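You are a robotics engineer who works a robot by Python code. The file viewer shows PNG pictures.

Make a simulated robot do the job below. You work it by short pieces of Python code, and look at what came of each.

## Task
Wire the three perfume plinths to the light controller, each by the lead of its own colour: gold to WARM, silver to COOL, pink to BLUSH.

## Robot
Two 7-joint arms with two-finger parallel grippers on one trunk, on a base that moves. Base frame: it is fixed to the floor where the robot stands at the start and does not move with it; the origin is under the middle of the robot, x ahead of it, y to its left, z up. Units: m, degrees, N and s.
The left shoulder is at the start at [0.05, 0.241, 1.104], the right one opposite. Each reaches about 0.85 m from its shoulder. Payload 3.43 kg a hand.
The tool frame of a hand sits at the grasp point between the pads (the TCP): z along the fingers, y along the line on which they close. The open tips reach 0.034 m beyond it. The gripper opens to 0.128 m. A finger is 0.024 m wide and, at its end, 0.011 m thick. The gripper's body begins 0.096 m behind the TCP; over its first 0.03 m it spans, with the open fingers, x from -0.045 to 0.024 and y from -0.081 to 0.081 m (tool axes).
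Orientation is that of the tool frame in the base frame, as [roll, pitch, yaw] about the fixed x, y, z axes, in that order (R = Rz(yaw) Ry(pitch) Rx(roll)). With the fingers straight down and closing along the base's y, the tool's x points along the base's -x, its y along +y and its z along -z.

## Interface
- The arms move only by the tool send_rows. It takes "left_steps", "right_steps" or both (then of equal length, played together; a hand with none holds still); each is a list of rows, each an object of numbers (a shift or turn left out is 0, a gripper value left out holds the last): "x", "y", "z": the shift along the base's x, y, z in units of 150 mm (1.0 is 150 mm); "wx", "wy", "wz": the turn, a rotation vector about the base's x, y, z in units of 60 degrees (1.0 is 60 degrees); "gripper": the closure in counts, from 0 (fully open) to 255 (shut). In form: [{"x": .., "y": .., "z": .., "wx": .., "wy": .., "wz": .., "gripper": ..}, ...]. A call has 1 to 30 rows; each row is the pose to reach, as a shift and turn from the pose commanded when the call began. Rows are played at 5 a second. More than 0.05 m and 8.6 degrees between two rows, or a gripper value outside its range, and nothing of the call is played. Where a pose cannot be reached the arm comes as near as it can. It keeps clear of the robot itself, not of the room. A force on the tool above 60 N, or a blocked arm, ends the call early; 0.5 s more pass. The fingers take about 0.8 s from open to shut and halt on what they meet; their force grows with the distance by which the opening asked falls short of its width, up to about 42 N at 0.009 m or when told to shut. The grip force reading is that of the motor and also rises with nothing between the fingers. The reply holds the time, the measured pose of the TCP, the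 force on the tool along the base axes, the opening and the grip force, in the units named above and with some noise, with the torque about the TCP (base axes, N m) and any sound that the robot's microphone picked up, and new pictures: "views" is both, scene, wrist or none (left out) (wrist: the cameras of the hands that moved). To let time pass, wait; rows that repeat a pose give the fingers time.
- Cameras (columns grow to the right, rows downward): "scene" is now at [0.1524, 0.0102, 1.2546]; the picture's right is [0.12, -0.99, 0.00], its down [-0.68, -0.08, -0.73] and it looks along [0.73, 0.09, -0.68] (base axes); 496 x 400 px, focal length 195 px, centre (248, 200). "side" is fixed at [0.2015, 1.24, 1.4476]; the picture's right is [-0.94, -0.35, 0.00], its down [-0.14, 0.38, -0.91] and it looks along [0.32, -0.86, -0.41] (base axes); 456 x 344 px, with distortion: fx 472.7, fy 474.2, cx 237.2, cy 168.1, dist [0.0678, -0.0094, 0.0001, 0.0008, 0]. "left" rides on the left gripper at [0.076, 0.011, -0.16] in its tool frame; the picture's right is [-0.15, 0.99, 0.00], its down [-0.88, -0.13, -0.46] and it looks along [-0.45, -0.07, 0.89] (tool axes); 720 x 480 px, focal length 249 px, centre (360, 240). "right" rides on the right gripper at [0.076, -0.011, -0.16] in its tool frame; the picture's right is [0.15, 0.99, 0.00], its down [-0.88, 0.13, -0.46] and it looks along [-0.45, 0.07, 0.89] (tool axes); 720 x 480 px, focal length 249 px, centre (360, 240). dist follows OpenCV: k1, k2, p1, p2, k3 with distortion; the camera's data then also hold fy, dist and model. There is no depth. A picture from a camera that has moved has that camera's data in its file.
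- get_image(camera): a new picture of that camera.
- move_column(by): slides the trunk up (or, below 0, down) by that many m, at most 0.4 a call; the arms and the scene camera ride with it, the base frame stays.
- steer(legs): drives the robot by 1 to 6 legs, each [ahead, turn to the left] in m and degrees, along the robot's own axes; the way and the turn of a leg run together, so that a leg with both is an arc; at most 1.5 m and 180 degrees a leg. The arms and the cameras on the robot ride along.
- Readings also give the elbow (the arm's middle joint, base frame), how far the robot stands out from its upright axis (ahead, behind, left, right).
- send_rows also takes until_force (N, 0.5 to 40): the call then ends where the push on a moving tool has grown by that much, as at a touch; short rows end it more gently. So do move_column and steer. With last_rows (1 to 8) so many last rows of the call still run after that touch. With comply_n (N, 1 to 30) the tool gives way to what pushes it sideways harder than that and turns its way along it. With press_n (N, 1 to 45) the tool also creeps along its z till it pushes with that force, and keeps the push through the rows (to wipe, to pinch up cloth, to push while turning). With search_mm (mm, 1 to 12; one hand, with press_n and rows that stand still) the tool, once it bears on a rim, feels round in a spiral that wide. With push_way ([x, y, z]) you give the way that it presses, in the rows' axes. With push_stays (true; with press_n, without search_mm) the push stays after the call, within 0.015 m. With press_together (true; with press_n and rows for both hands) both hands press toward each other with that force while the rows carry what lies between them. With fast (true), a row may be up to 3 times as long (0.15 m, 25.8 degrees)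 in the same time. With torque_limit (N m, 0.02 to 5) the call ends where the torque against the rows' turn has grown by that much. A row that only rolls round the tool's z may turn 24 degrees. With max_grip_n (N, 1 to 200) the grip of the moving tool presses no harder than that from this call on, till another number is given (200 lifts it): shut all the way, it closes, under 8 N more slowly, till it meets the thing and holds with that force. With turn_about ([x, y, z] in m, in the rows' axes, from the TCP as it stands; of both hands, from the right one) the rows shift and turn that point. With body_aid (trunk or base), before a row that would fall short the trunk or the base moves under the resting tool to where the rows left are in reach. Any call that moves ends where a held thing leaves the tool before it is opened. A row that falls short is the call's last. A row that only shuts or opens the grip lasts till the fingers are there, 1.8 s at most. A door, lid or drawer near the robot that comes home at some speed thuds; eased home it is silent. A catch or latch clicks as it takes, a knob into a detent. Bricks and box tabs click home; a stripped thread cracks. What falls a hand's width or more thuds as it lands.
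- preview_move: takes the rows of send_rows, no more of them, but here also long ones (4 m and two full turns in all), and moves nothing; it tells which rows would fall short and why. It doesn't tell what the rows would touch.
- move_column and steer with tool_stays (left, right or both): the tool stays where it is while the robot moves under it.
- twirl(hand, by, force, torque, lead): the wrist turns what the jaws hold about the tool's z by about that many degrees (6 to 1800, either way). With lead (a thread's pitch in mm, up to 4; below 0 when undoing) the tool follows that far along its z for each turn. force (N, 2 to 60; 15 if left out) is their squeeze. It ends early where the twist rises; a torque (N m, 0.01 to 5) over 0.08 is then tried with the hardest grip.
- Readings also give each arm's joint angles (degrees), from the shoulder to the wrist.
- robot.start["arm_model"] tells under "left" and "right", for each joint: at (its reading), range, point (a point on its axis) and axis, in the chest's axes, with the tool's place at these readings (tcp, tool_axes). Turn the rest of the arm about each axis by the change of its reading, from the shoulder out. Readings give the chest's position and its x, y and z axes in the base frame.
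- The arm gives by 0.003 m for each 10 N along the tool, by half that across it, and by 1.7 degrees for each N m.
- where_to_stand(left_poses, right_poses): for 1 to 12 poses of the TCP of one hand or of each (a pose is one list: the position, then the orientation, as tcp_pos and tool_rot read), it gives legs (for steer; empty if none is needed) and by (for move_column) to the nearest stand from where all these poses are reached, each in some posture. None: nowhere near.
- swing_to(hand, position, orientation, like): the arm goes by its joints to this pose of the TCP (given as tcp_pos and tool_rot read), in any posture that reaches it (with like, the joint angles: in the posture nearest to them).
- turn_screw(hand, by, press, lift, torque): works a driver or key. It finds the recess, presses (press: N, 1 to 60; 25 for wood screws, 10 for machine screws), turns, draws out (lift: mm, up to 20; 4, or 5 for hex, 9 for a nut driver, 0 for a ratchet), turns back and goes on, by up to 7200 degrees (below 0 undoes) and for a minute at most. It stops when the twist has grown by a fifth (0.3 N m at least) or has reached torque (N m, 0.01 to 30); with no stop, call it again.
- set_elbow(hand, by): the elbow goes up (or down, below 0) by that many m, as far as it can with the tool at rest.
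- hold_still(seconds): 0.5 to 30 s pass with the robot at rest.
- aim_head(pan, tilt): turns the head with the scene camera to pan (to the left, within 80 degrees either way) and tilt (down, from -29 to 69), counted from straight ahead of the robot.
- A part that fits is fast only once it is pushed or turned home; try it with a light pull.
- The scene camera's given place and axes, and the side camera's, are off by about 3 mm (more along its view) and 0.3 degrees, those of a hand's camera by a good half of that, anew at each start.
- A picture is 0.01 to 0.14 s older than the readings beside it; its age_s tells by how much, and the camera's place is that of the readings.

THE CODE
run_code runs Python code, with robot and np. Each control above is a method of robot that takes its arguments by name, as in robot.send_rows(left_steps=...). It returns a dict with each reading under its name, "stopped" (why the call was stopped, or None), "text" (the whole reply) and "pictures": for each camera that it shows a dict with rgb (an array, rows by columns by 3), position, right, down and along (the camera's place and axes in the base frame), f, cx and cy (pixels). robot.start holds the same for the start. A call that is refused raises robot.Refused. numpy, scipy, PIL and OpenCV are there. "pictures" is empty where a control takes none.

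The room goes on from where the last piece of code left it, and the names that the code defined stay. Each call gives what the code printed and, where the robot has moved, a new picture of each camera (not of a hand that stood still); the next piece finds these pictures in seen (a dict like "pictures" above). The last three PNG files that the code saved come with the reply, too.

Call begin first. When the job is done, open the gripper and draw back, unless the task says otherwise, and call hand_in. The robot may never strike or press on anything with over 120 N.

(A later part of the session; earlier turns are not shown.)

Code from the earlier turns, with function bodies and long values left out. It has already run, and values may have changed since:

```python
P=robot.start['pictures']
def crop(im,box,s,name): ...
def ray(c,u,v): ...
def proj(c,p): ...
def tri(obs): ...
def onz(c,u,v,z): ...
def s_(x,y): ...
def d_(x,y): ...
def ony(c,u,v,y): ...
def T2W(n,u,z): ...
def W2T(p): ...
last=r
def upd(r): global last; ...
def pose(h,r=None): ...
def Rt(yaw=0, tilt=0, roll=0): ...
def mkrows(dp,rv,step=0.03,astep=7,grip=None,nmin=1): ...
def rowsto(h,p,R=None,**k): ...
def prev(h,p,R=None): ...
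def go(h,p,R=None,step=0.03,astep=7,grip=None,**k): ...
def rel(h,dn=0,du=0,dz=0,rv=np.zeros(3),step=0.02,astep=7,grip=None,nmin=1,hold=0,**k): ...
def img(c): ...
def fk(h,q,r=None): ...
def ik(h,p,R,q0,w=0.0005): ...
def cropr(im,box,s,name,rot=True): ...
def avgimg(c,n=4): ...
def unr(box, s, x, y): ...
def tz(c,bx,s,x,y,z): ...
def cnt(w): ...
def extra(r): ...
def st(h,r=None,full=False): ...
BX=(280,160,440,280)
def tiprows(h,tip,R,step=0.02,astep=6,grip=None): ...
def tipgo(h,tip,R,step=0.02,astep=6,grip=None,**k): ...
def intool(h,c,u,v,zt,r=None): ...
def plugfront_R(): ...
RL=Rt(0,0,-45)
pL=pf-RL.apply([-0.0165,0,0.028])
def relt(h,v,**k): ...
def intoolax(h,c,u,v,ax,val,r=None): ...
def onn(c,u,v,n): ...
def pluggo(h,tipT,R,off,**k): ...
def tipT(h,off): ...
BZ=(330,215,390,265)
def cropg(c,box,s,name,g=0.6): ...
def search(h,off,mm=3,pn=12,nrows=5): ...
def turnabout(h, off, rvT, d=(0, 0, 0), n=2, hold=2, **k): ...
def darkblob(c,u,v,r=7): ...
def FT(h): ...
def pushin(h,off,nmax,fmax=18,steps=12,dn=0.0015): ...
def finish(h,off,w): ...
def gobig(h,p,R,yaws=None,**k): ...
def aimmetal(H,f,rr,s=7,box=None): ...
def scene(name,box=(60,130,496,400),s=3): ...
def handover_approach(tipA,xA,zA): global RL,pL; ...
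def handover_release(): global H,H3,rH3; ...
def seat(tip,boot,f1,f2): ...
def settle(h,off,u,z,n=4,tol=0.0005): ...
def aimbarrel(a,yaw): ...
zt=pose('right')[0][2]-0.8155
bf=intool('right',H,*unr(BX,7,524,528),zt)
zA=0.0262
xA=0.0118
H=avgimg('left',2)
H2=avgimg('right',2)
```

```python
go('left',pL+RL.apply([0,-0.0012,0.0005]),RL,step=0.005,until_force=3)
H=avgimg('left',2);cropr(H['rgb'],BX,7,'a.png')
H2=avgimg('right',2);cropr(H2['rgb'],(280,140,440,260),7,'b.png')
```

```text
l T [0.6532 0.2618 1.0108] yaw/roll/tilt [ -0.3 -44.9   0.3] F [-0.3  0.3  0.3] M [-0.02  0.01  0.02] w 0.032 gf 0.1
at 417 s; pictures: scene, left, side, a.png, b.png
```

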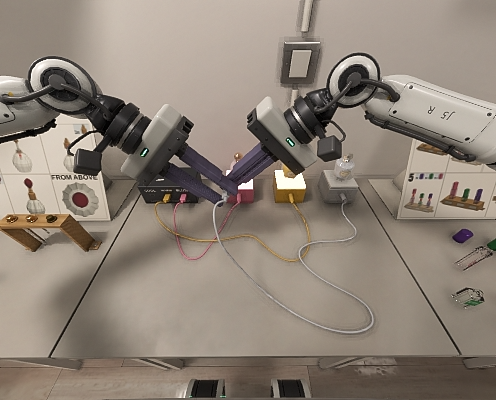

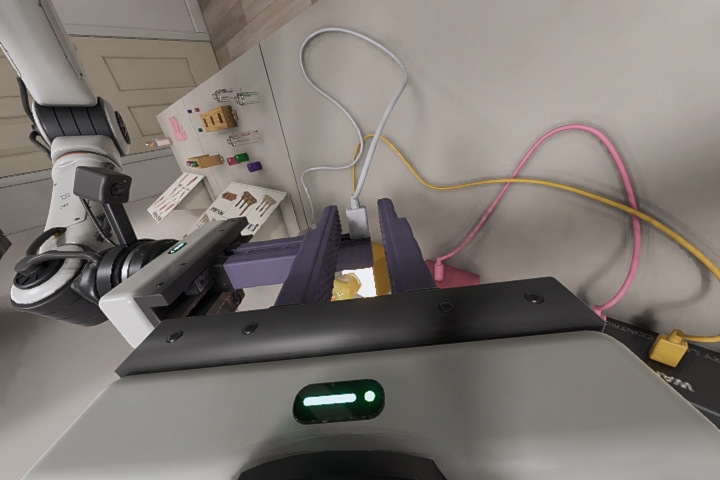

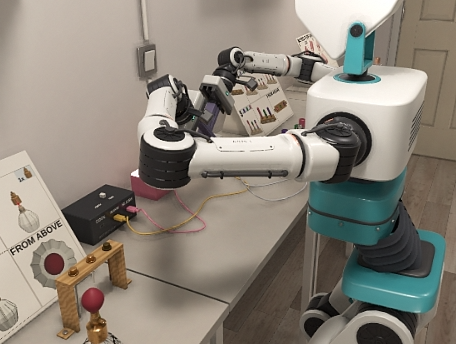

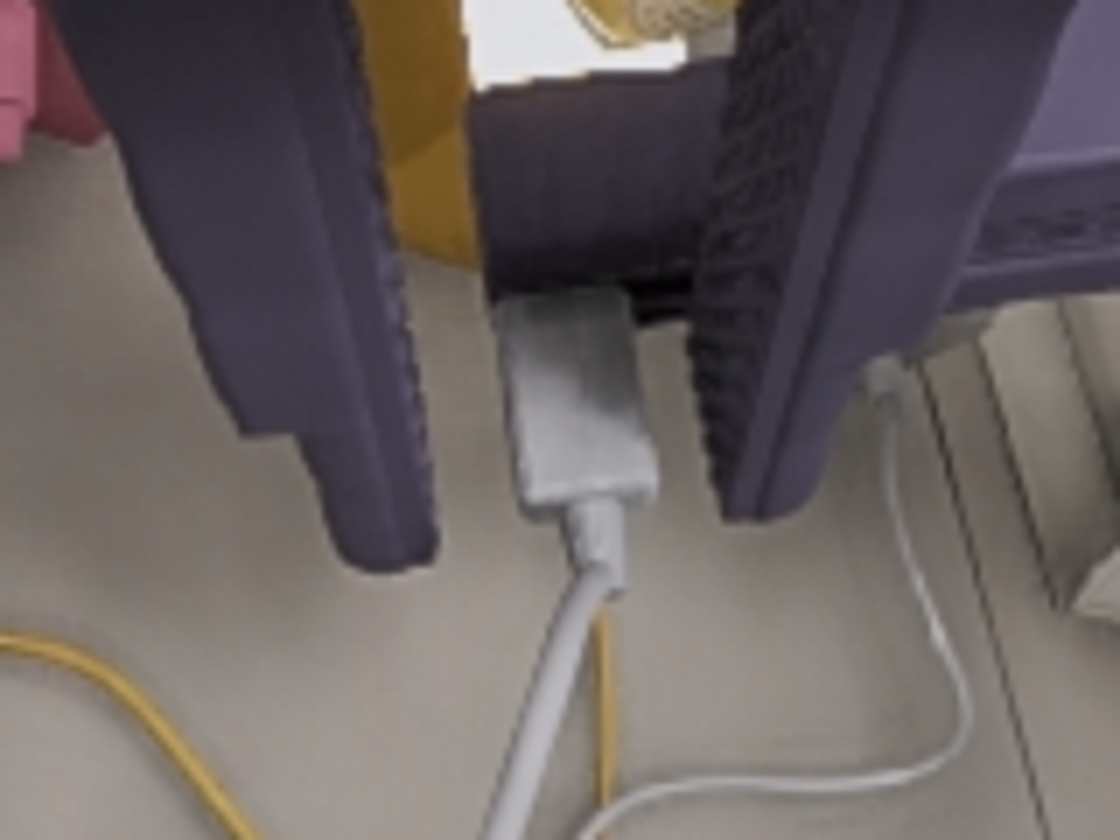

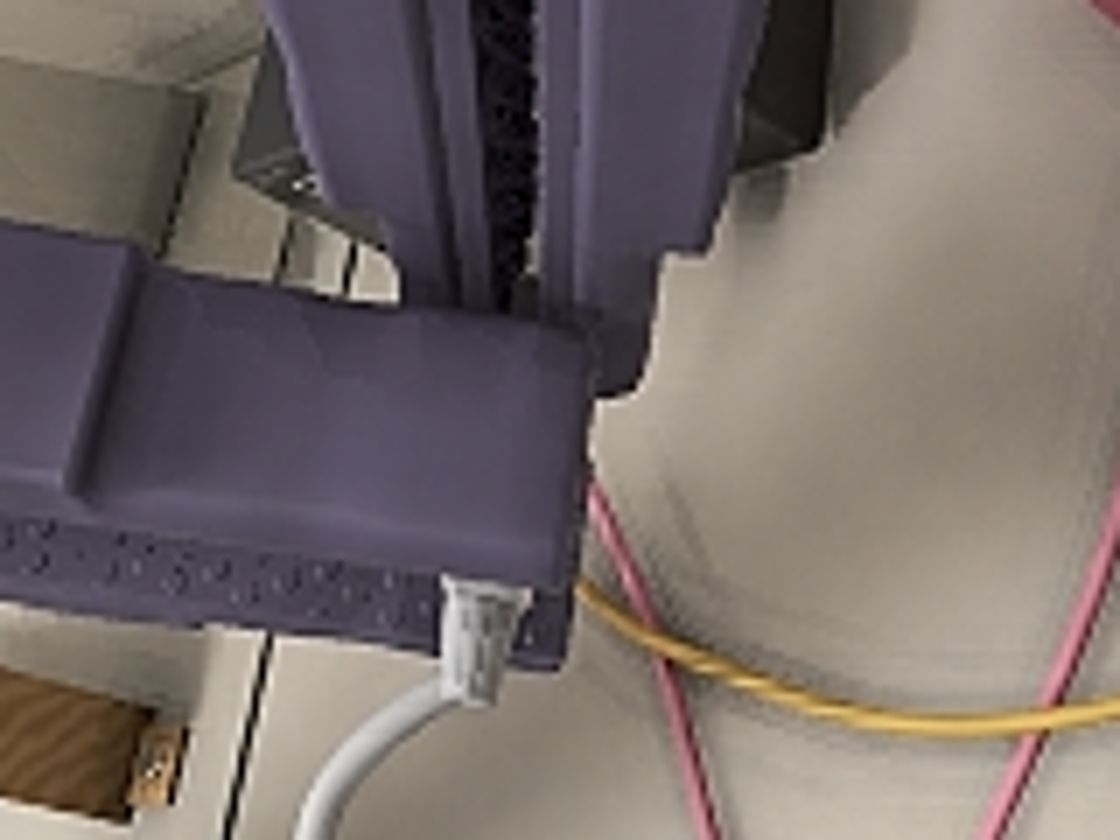

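```python
relt('left',[-0.0005,-0.0006,0])
rel('left',grip=255,hold=4,max_grip_n=200)
assert last['left_grip_width']>0.013
handover_release()
```

```text
l T [0.6546 0.2627 1.0112] yaw/roll/tilt [ -0.3 -44.9   0.3] F [-0.1  0.3  0.2] M [0.06 0.03 0.03] w 0.032 gf 0.1  
l T [0.6537 0.262  1.0121] yaw/roll/tilt [ -0.2 -45.   -0.1] F [ 0.7 -1.7  1.2] M [-0.01 -0.03 -0.02] w 0.015 gf 42.5  
r T [0.6806 0.226  1.0116] yaw/roll/tilt [-0.  45.2 -0. ] F [ 0.3 -0.3 -0.2] M [-0.02 -0.01  0.  ] w 0.0301 gf 0.0  
r T [0.6957 0.225  1.011 ] yaw/roll/tilt [-0.  45.2 -0.1] F [ 0.  -0.4  1.2] M [ 0.01 -0.02  0.  ] w 0.0301 gf 0.1  
r T [0.737  0.2242 1.0133] yaw/roll/tilt [-0.4 45.2 -0.4] F [ 0.4  0.7 -1.1] M [-0.04 -0.    0.02] w 0.0301 gf 0.1
at 422 s; pictures: scene, right, left, side, b.png, a.png
```

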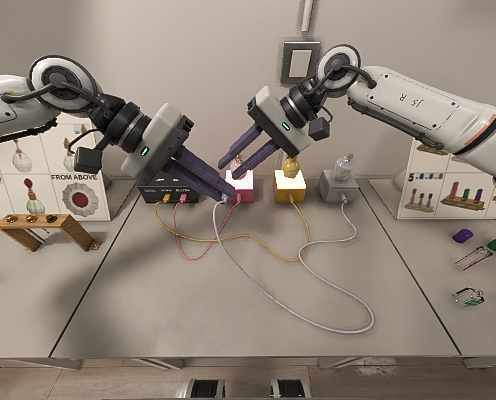

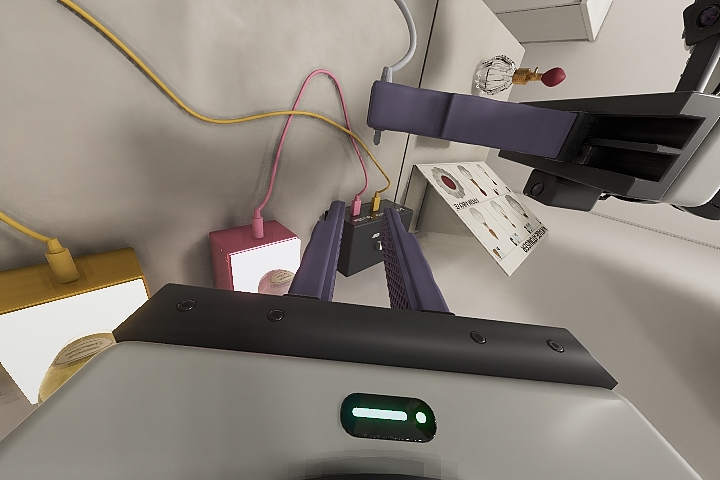

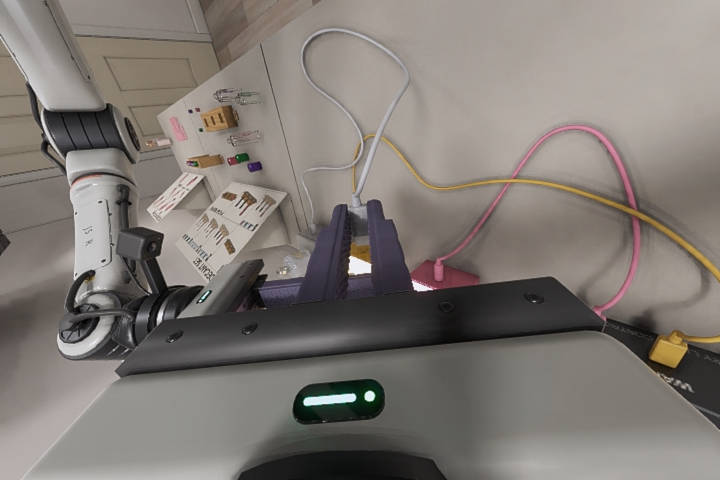

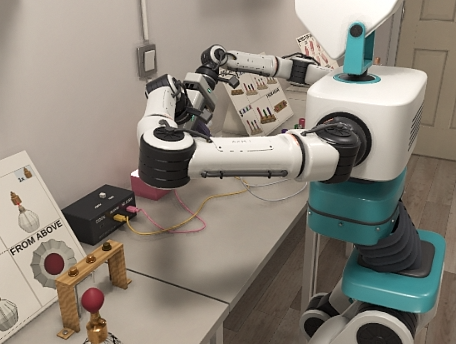

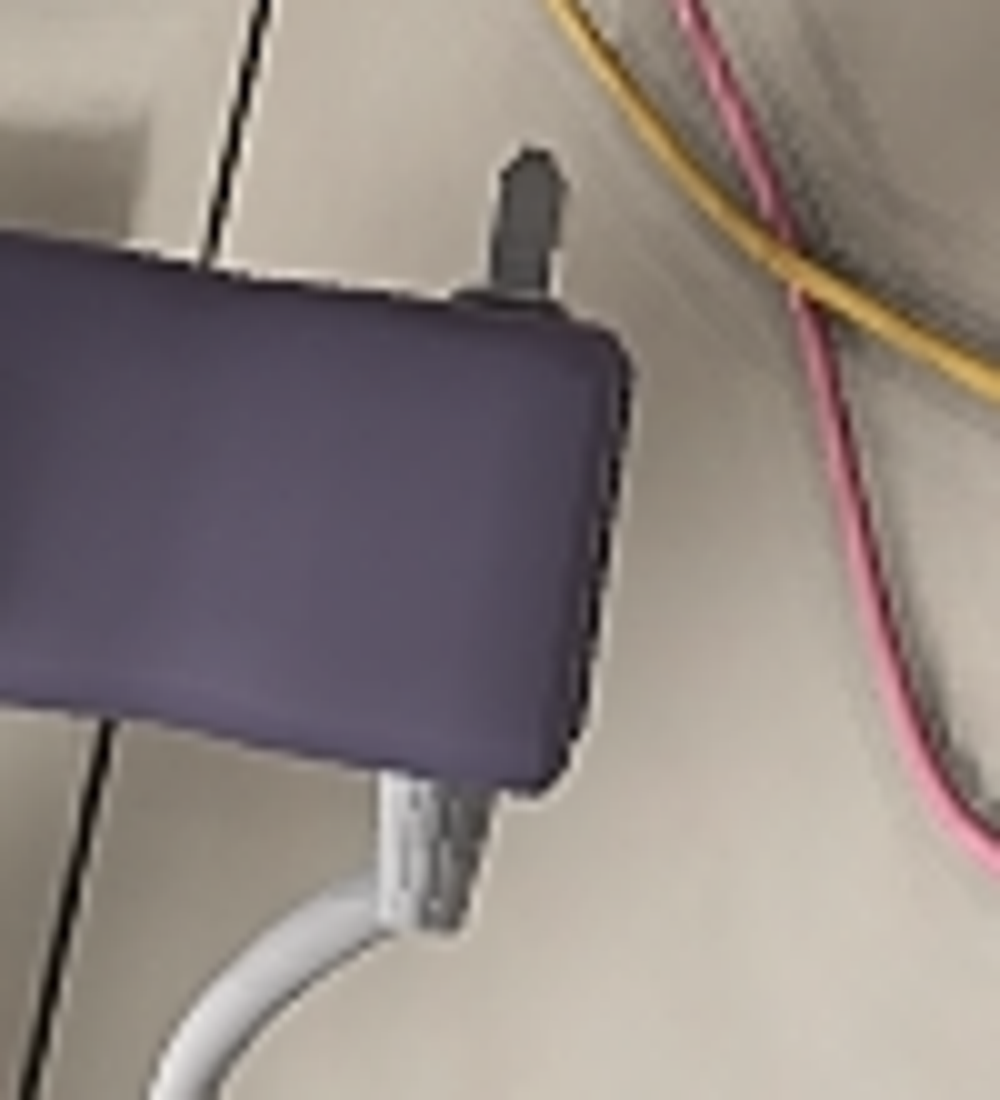

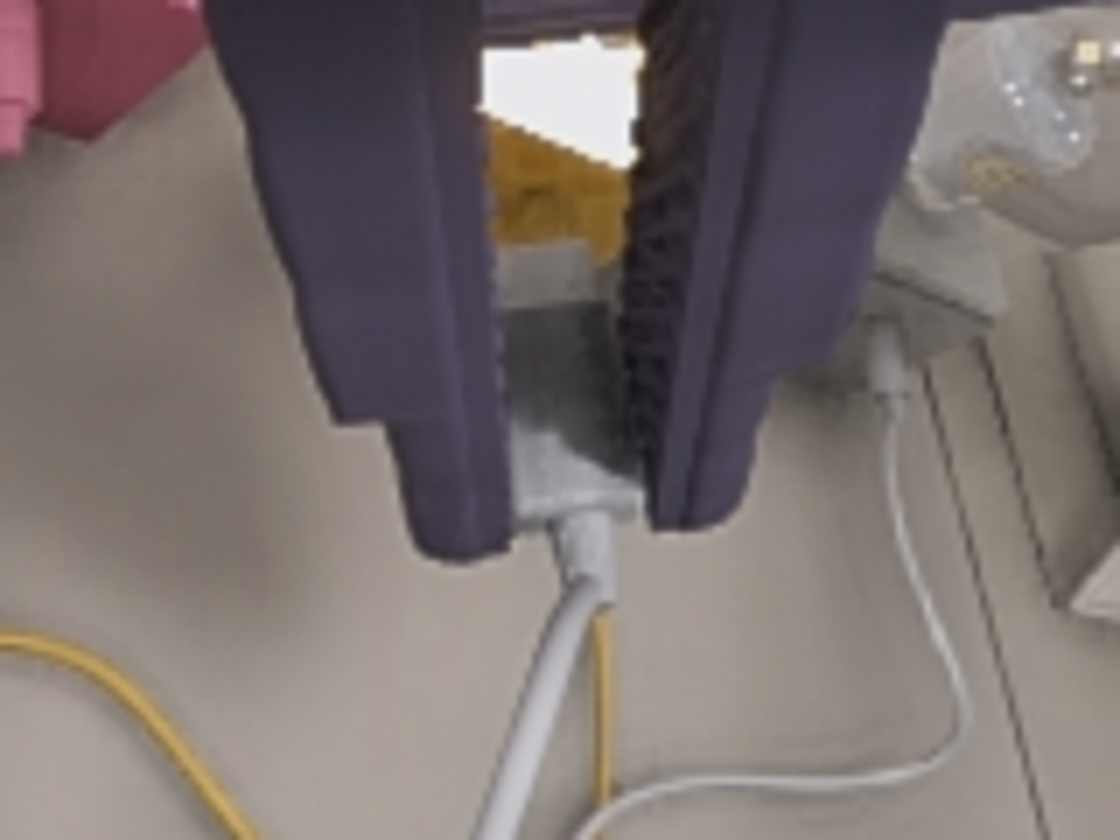

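```python
offL,pitch=seat((537,147),(420,928),(635,368),(588,730));print(offL,pitch)
rel('right',dn=-0.0,du=-0.06,dz=0.03)
go('right',T2W(0.62,-0.04,1.03),Rt(0,0,0))
c=img('scene')
print('poster base',W2T(onz(c,110,220,0.80)))
o1=(P['scene'],145,84);o2=(P['side'],25,151);print('poster top',W2T(tri([o1,o2])[0]),tri([o1,o2])[1])
tipgo('left',T2W(0.62,0.38,0.96),Rt(0,0,0),step=0.015,astep=5)
pluggo('left',(0.68,0.50,0.92),Rt(0,0.5),offL,step=0.015)
scene('b.png',(60,60,496,400))
```

```text
[-0.0252 -0.003   0.0238] [0.0206 0.     0.0246] [-0.0128  0.0074  0.0325] [0.0092 0.0074 0.0329]
[-0.0249  0.      0.0254] -1.000799642149908
r T [0.7345 0.1648 1.0428] yaw/roll/tilt [ 0.  45.2  0.1] F [ 0.3  0.2 -0.7] M [ 0.02 -0.01  0.  ] w 0.0301 gf 0.1  
r T [ 0.622  -0.0392  1.0288] yaw/roll/tilt [ 0.  -0.1 -0.1] F [-1.   0.2 -0.8] M [-0.01 -0.03  0.01] w 0.0301 gf 0.1  
poster base [0.7509 0.6162 0.8   ]
poster top [0.8922 0.61   1.067 ] [[0.0, 1.0], [-0.7, -1.7]]
l T [0.6198 0.3784 0.9948] yaw/roll/tilt [ 0.2 -0.5  0.4] F [ 0.3 -0.3  0. ] M [-0.01 -0.    0.01] w 0.0149 gf 42.0  
    tip [0.62   0.3782 0.9608]
l T [0.655  0.5015 0.9448] yaw/roll/tilt [-0.4  0.4  0.2] F [ 0.4 -0.5 -0.1] M [-0.02 -0.01 -0.02] w 0.0149 gf 42.2
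at 430 s; pictures: scene, right, left, side, b.png
```

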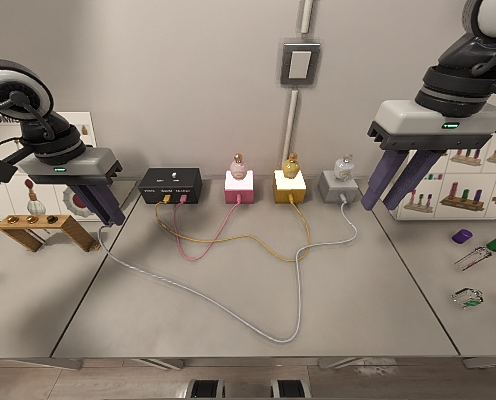

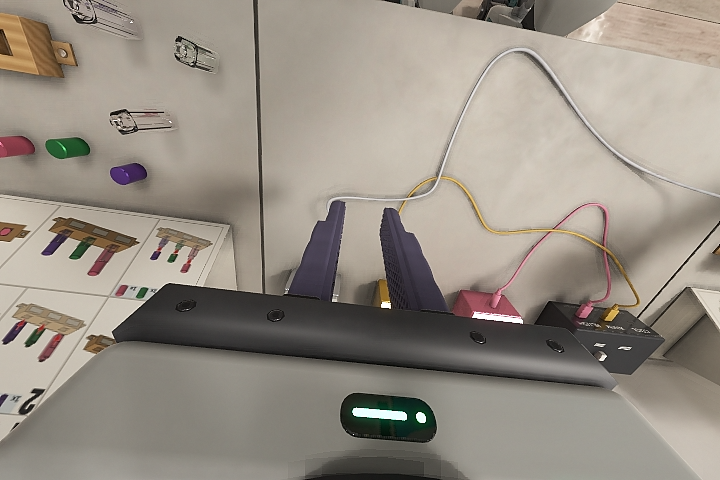

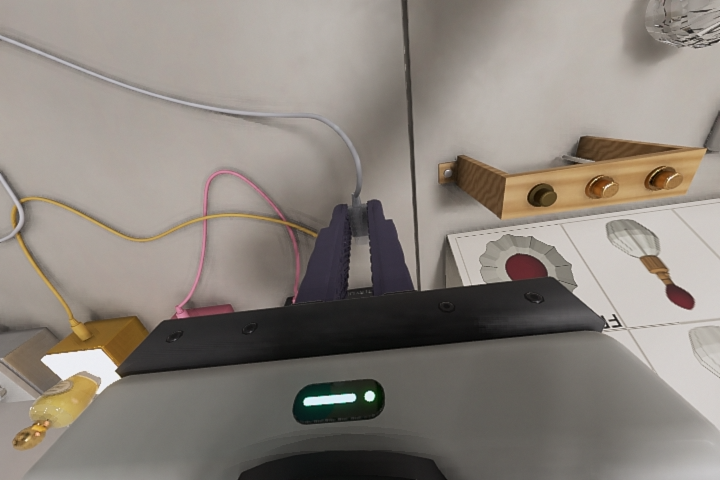

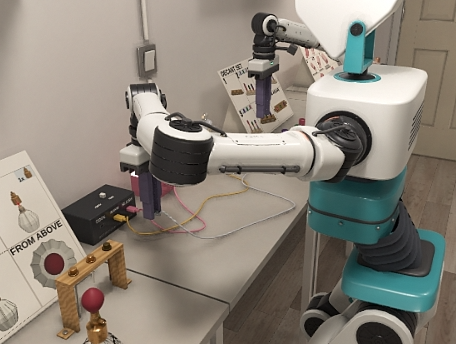

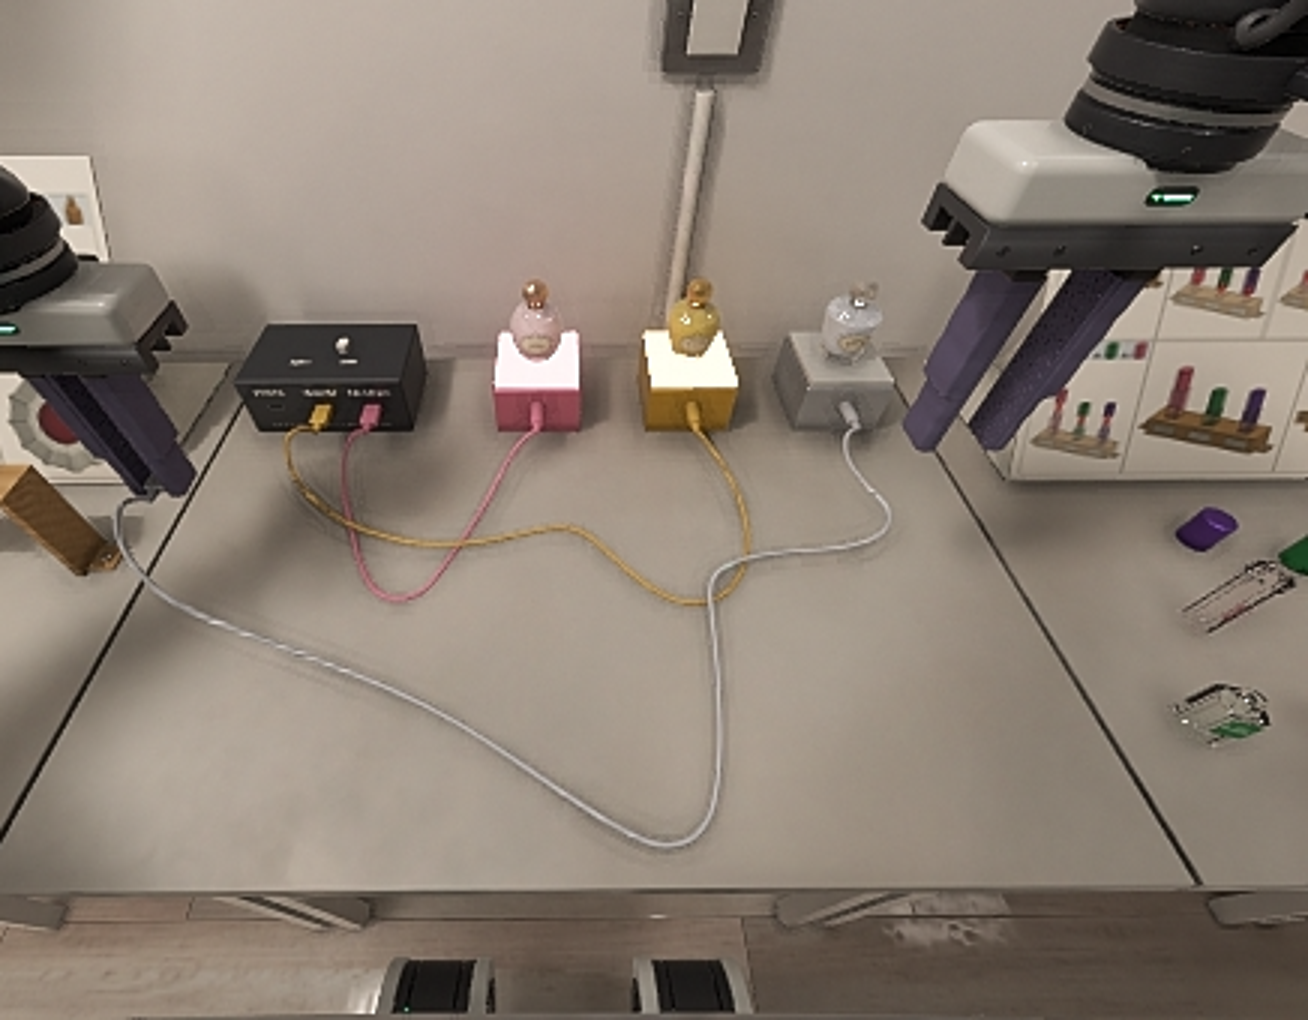

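```python
RU=Rt(0,0.0)
pluggo('left',(0.78,0.499,0.90),RU,offL,step=0.015)
pluggo('left',(0.797,0.498,0.8400),RU,offL,step=0.006,until_force=4)
pluggo('left',(0.811,0.498,0.8400),RU,offL,step=0.003,until_force=2);print(tipT('left',offL))
st('left',full=True)
H=avgimg('left',4);cropg(H,BZ,18,'a.png')
```

```text
l T [0.7552 0.4989 0.9259] yaw/roll/tilt [ 0.1 -0.1 -0. ] F [ 0.3  0.  -1. ] M [ 0.   -0.01  0.  ] w 0.0149 gf 41.9  
l T [0.7717 0.4977 0.8649] yaw/roll/tilt [ 0.2 -0.1  0.1] F [ 0.1  0.6 -0.1] M [ 0.   -0.02  0.02] w 0.0149 gf 42.0  
l T [0.787  0.4959 0.8642] yaw/roll/tilt [ 0.1 -0.1  0.1] F [ 0.9  0.2 -0.1] M [0.01 0.   0.  ] w 0.0149 gf 42.5  
[0.812  0.4959 0.8388]
l T [0.787  0.4959 0.8642] yaw/roll/tilt [ 0.1 -0.1  0.1] F [ 0.9  0.2 -0.1] M [0.01 0.   0.  ] w 0.0149 gf 42.5  q [ 100.   41. -109.   73.  -79.   80. -149.] elb [0.52 0.63 1.15]
at 436 s; pictures: scene, left, side, a.png
```

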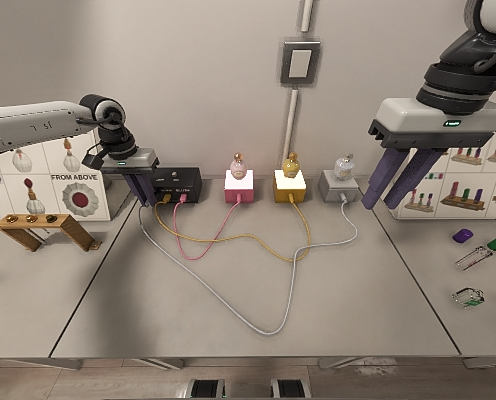

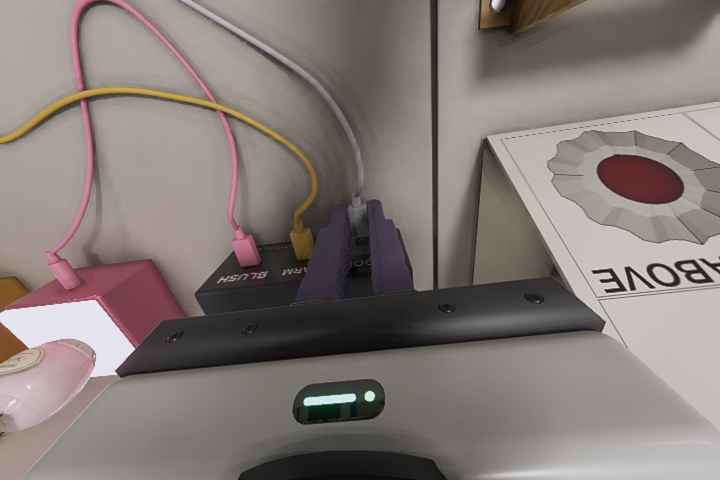

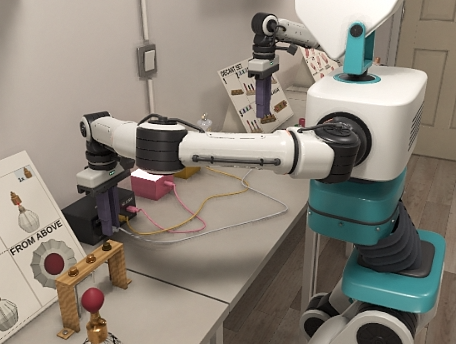

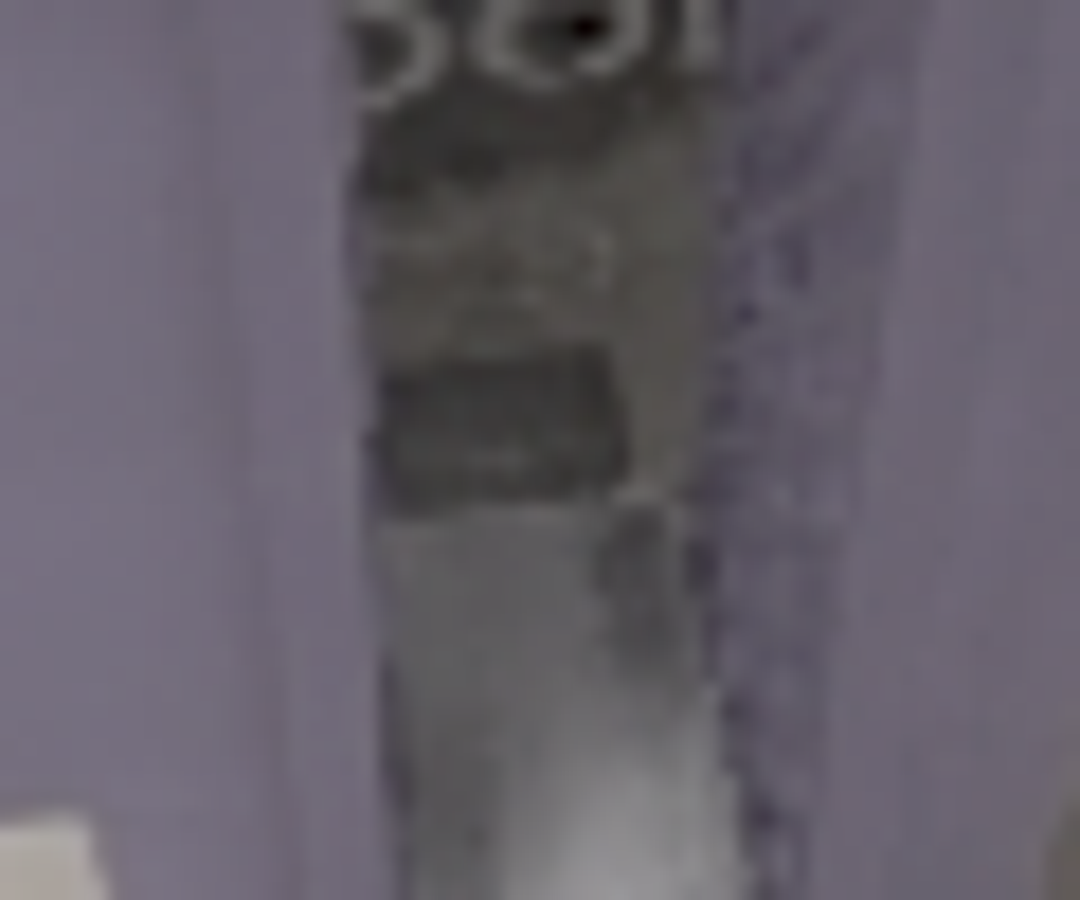

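```python
rel('left',du=0.0008,dz=0.0008,hold=2);print(tipT('left',offL))
r=rel('left',dn=0.012,step=0.001,until_force=3);print(tipT('left',offL))
r=upd(robot.hold_still(seconds=0.6));st('left');print(tipT('left',offL))
H=avgimg('left',4);cropg(H,BZ,18,'a.png')
if tipT('left',offL)[0]<0.8195:
    r=search('left',offL,mm=3,pn=10)
H=avgimg('left',4);cropg(H,BZ,18,'b.png')
```

```text
l T [0.7867 0.4982 0.8659] yaw/roll/tilt [ 0.1 -0.1  0.1] F [-0.3  0.4  0.3] M [ 0.03 -0.04 -0.02] w 0.0149 gf 41.8  
[0.8116 0.4982 0.8405]
l T [0.7924 0.4972 0.866 ] yaw/roll/tilt [ 0.2 -0.1  0.1] F [ 0.1 -0.9  1.2] M [-0.    0.03 -0.02] w 0.0149 gf 41.4 STOP stopped in row 10 (left hand): the force on the tool changed by as much as was asked; the commanded pose now l 
[0.8174 0.4972 0.8406]
l T [0.7924 0.4972 0.866 ] yaw/roll/tilt [ 0.2 -0.1  0.1] F [0.5 0.3 1.1] M [ 0.   -0.02 -0.01] w 0.0149 gf 42.1  
[0.8174 0.4972 0.8406]
l T [0.7996 0.4975 0.8671] yaw/roll/tilt [-1.1 -0.6 -6.6] F [-1.7  1.1  0.1] M [ 0.05 -0.    0.04] w 0.0149 gf 42.7 STOP stopped in row 5 (left hand): it sank and bears again, or is held from two sides; the commanded pose is now th 
stopped in row 5 (left hand): it sank and bears again, or is held from two sides; the commanded pose is now the measured one
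  >> the left tool went since the first touch: [0.0055, -0.0004, 0.0022]
[0.8214 0.4967 0.839 ]
at 450 s; pictures: scene, left, side, a.png, b.png
```

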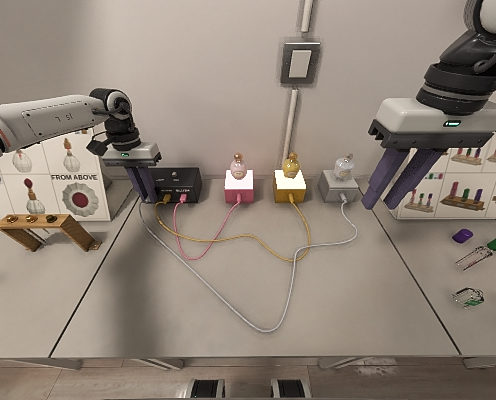

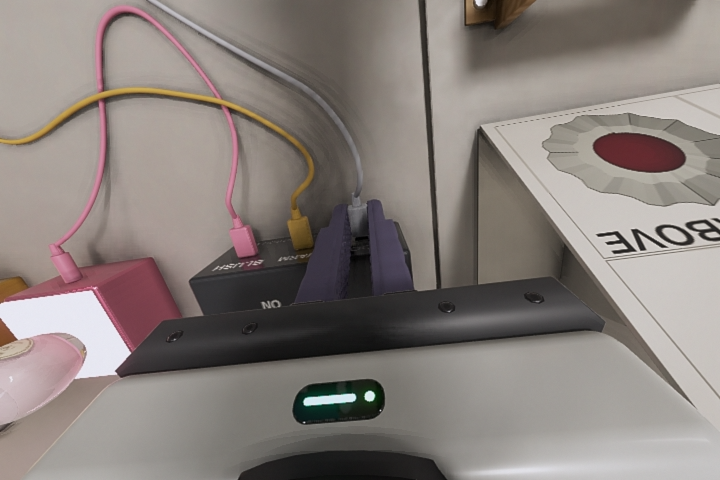

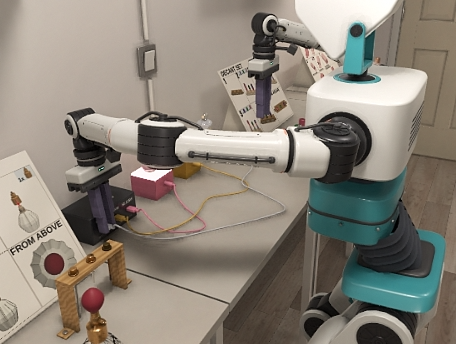

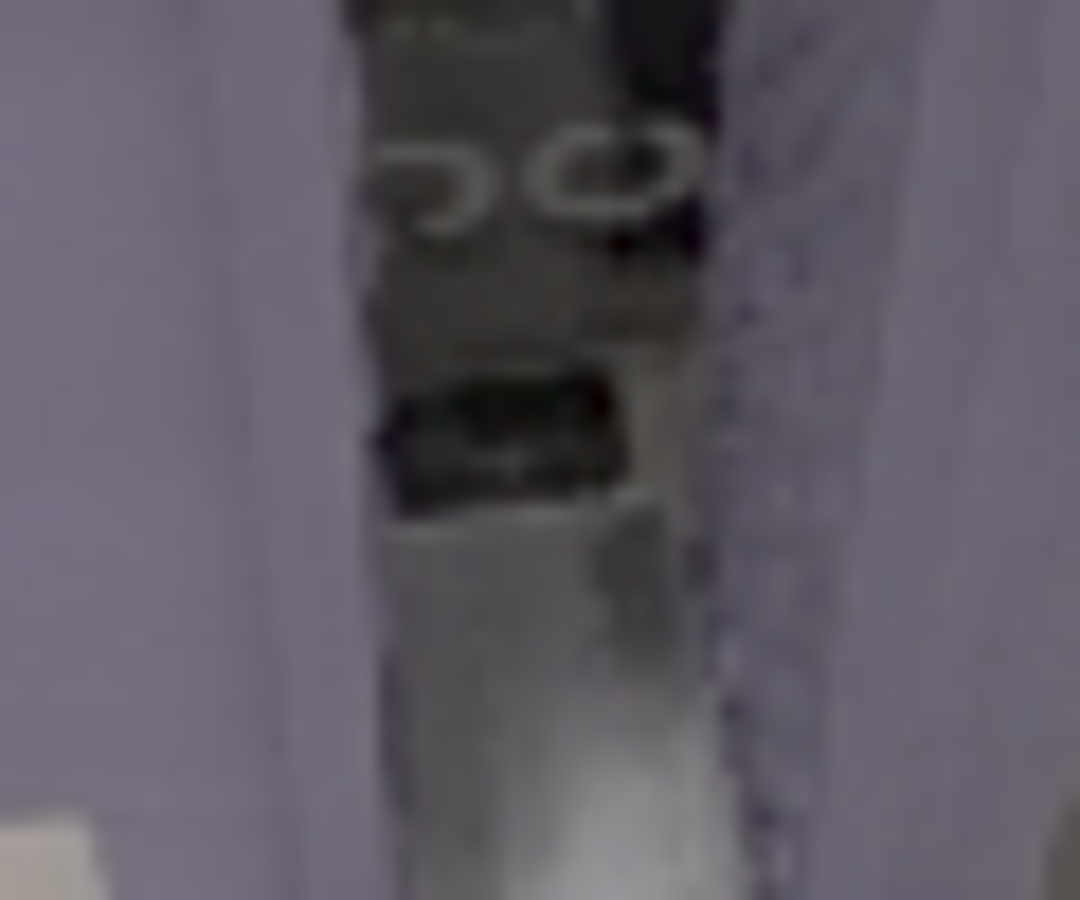

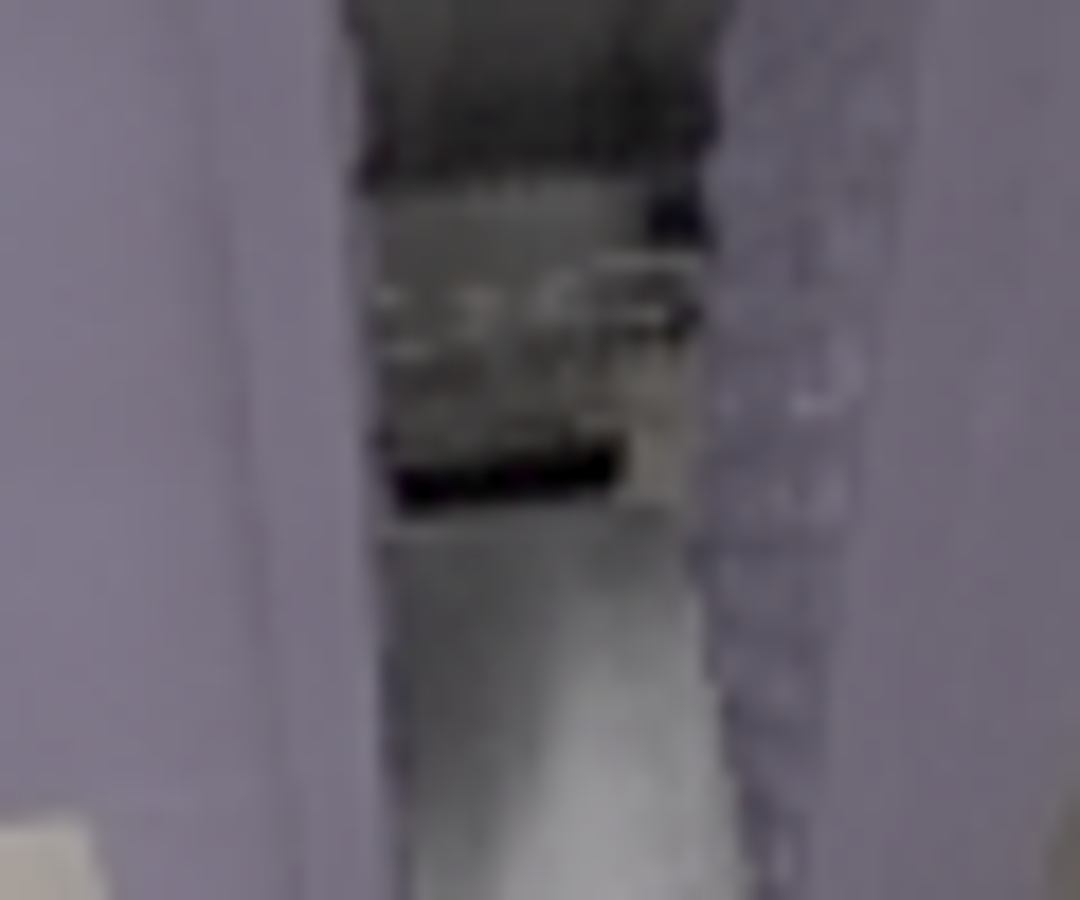

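```python
turnabout('left',offL+np.array([0.002,0,0]),(0.5,-6.5,1.0),d=(0.0008,0,0.0003),n=5)
sn=pushin('left',offL,0.829,fmax=16);print(sn)
H=avgimg('left',4);cropg(H,BZ,18,'a.png')
```

```text
l T [0.7972 0.498  0.8659] yaw/roll/tilt [-0.   0.  -0.2] F [-3.5 -0.1  0.4] M [-0.04  0.06  0.  ] w 0.0149 gf 42.2  
    [0.82   0.498  0.8404]
l T [0.7972 0.498  0.8659] yaw/roll/tilt [-0.1 -0.  -0.4] F [-5.5  0.3  0.8] M [-0.03  0.09  0.01] w 0.0149 gf 42.2  
    [0.8219 0.498  0.8403]
l T [0.7974 0.498  0.866 ] yaw/roll/tilt [-0.1  0.1 -0.8] F [-10.    0.3   1.6] M [0.   0.26 0.02] w 0.0149 gf 41.9  
    [0.8219 0.498  0.8403]
l T [0.7974 0.498  0.866 ] yaw/roll/tilt [-0.2  0.  -0.6] F [-9.5  0.2  0.5] M [ 0.02  0.26 -0.01] w 0.0149 gf 42.1  
    [0.822  0.4979 0.8403]
l T [0.8007 0.4975 0.8664] yaw/roll/tilt [-0.2  0.1 -0.4] F [-9.3  0.2  1.1] M [-0.03  0.22  0.  ] w 0.0149 gf 42.0  
  >> heard: snap
    [0.8254 0.4974 0.8408]
True
at 455 s; pictures: scene, left, side, a.png
```

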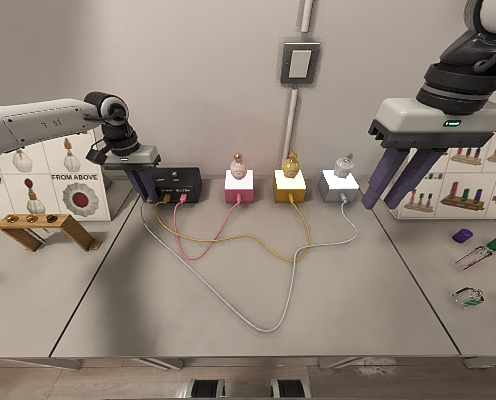

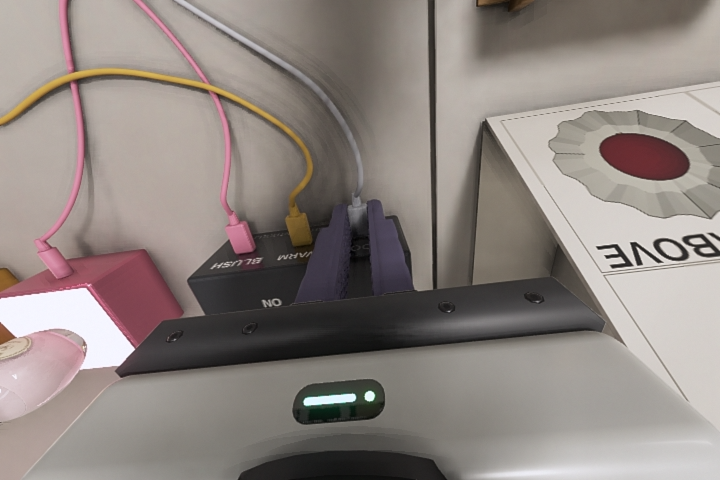

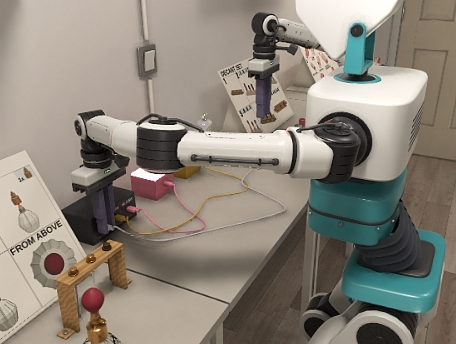

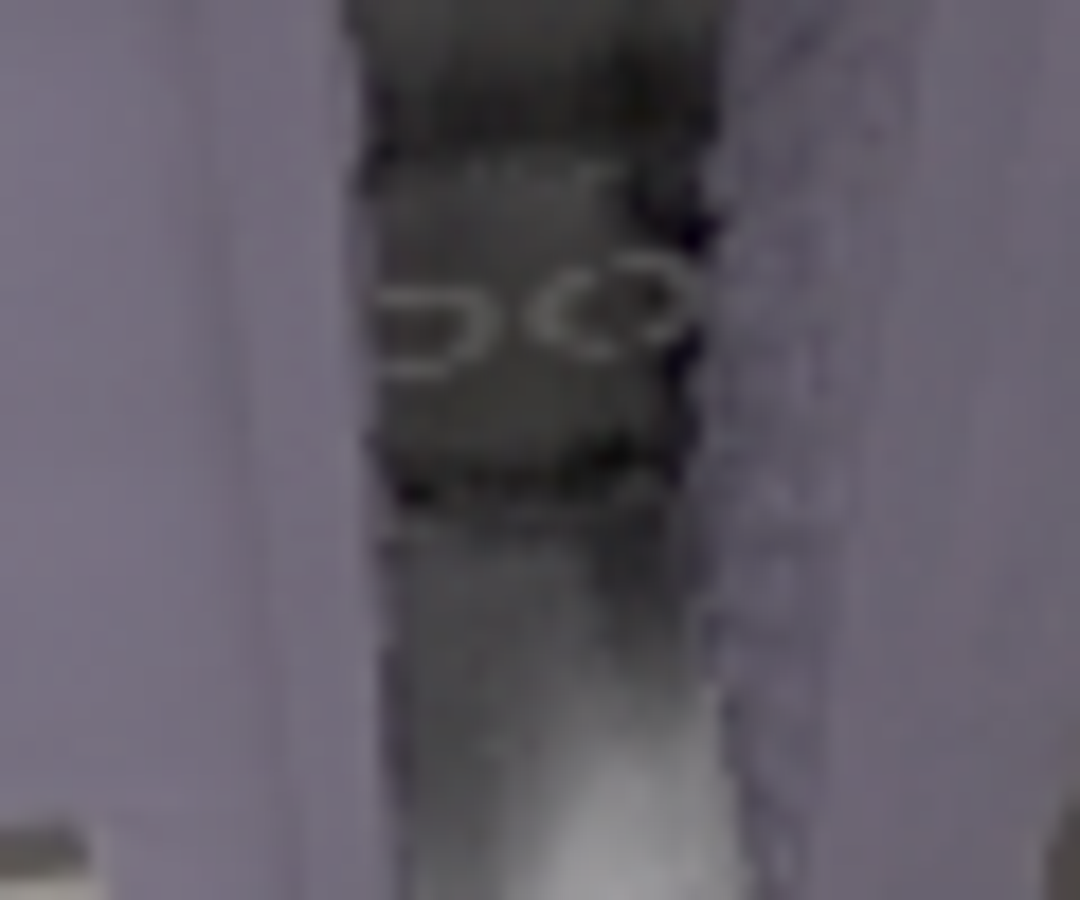

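```python
finish('left',offL,0.025)
rel('left',dn=-0.02,dz=0.04)
go('left',T2W(0.76,0.447,0.96),Rt(0,25),grip=0)
H=avgimg('left',3);cropg(H,(230,80,490,260),5,'a.png',0.8)
```

```text
l T [0.8014 0.4979 0.8651] yaw/roll/tilt [-0.2  0.  -0.4] F [-10.7  -2.1   0.7] M [-0.04  0.24 -0.02] w 0.0149 gf 42.1  
    [0.8261 0.4978 0.8395]
l T [0.8013 0.4979 0.8651] yaw/roll/tilt [-0.1  0.  -0.3] F [-7.1 -0.2  0.4] M [-0.05  0.21 -0.04] w 0.0149 gf 42.0  
    [0.8261 0.4978 0.8396]
l T [0.8011 0.4978 0.865 ] yaw/roll/tilt [-0.1  0.   0.2] F [-0.2 -0.3  0. ] M [ 0.02  0.09 -0.01] w 0.0149 gf 41.4  
    [0.8261 0.4978 0.8397]
l T [0.801  0.4978 0.865 ] yaw/roll/tilt [-0.1  0.   0.2] F [ 2.8 -1.1 -0.3] M [0.01 0.03 0.  ] w 0.0149 gf 42.4  
    [0.826  0.4978 0.8397]
l T [0.8011 0.4977 0.865 ] yaw/roll/tilt [0.  0.1 0.1] F [0.8 0.9 0.2] M [-0.01  0.06  0.03] w 0.0149 gf 41.9  
    [0.8261 0.4978 0.8396]
l T [0.8013 0.4978 0.8666] yaw/roll/tilt [0.  0.1 0.1] F [ 0.1 -0.1  0.5] M [-0.01 -0.01  0.02] w 0.0249 gf 0.0  
l T [0.7998 0.4985 0.866 ] yaw/roll/tilt [0.  0.1 0.1] F [-0.4  0.3  0.9] M [-0.01 -0.01 -0.02] w 0.0249 gf 0.2  
l T [0.7986 0.4978 0.89  ] yaw/roll/tilt [0.  0.1 0.2] F [-0.   0.1 -0.1] M [0.01 0.   0.01] w 0.0249 gf 0.1  
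l T [0.7792 0.4951 0.9311] yaw/roll/tilt [0.  0.1 0.2] F [-0.4 -0.   0.9] M [-0.02  0.02  0.  ] w 0.0249 gf 0.1  
l T [0.759  0.4963 0.9724] yaw/roll/tilt [0.  0.1 0.2] F [-0.1  0.2  0.9] M [-0.    0.02  0.03] w 0.0249 gf 0.0  
l T [0.7604 0.4463 0.96  ] yaw/roll/tilt [-0.3  0.1 24.8] F [ 0.1 -0.7 -1.2] M [ 0.   -0.03  0.01] w 0.1278 gf 0.2
at 467 s; pictures: scene, left, side, a.png
```

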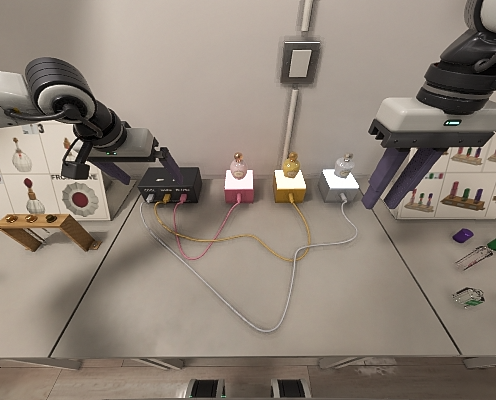

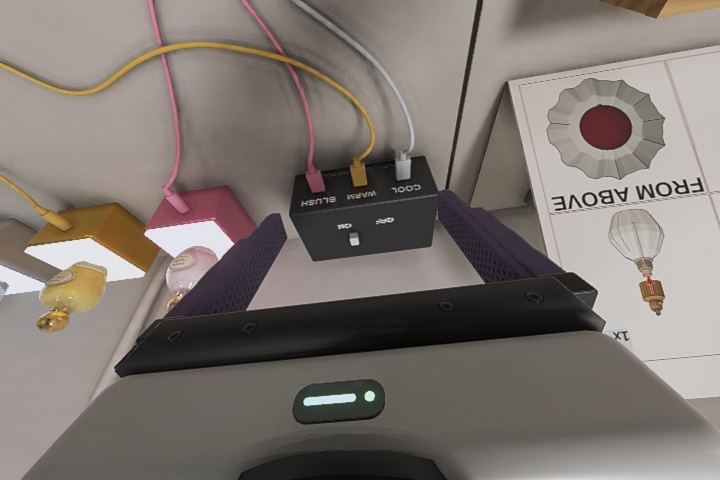

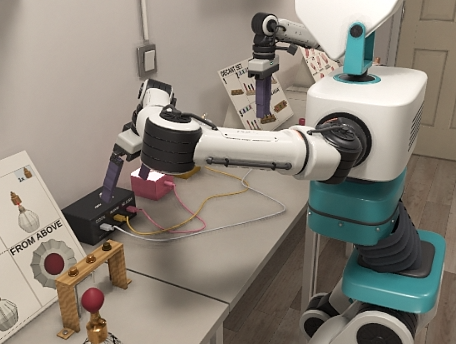

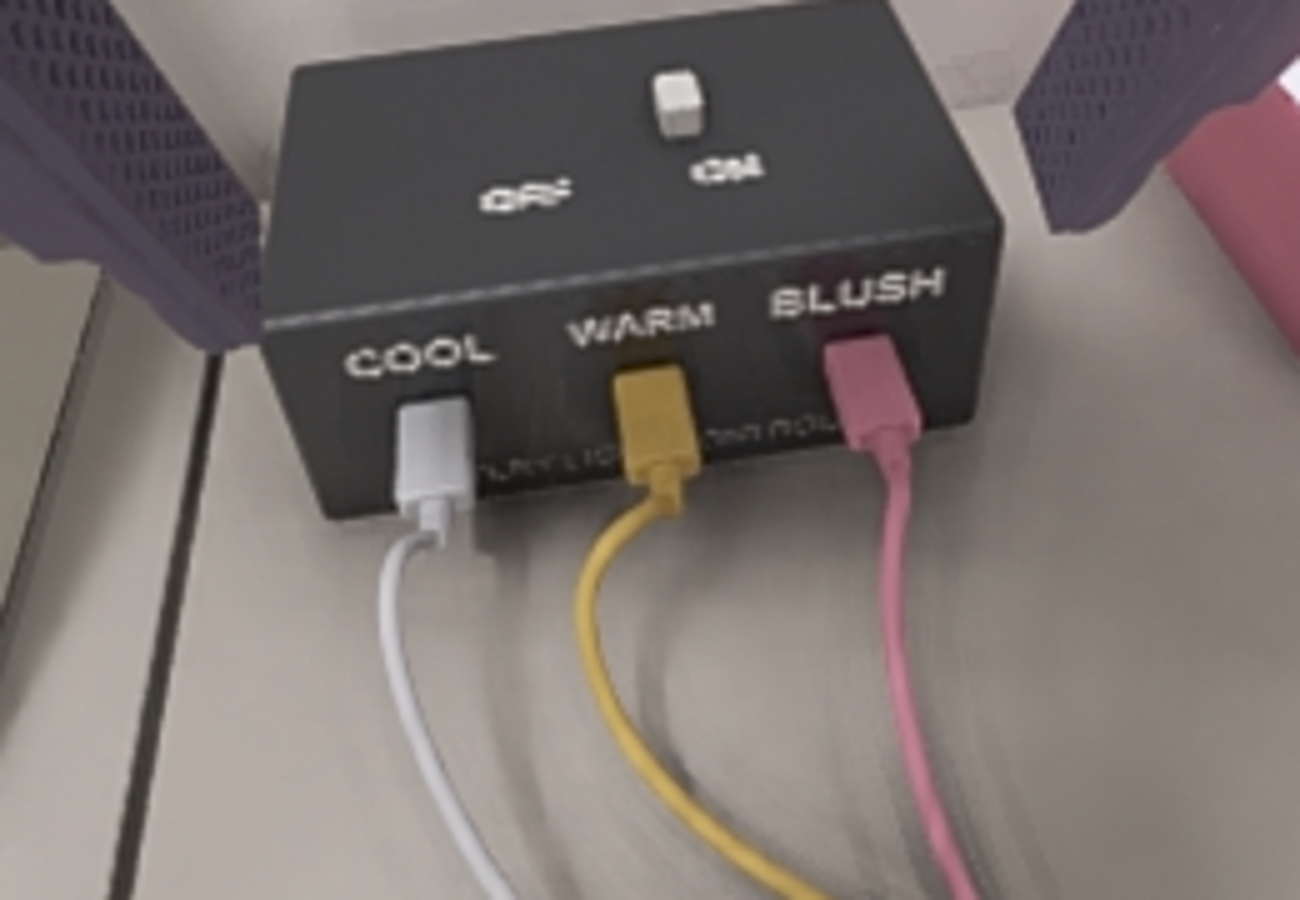

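```python
go('left',T2W(0.60,0.48,1.08),Rt(0,5),grip=0)
go('right',T2W(0.60,-0.08,1.08),Rt(0,5),grip=0)
r=upd(robot.steer(legs=[[-0.15,0]]));extra(r)
r=upd(robot.hold_still(seconds=5));extra(r)
c=avgimg('scene',3);cropr(c['rgb'],(100,110,400,320),4.3,'a.png',rot=False)
s=img('side');cropr(s['rgb'],(40,90,340,290),4,'b.png',rot=False)
```

```text
l T [0.5989 0.4819 1.08  ] yaw/roll/tilt [ 0.2 -0.3  5.2] F [-0.1 -0.6 -0.6] M [ 0.01 -0.03  0.  ] w 0.1278 gf 0.1  
r T [ 0.5992 -0.0794  1.0796] yaw/roll/tilt [-0.2  0.2  4.7] F [0.1 0.1 0.3] M [0.04 0.02 0.  ] w 0.1275 gf 0.0
at 477 s; pictures: scene, right, left, side, a.png, b.png
```

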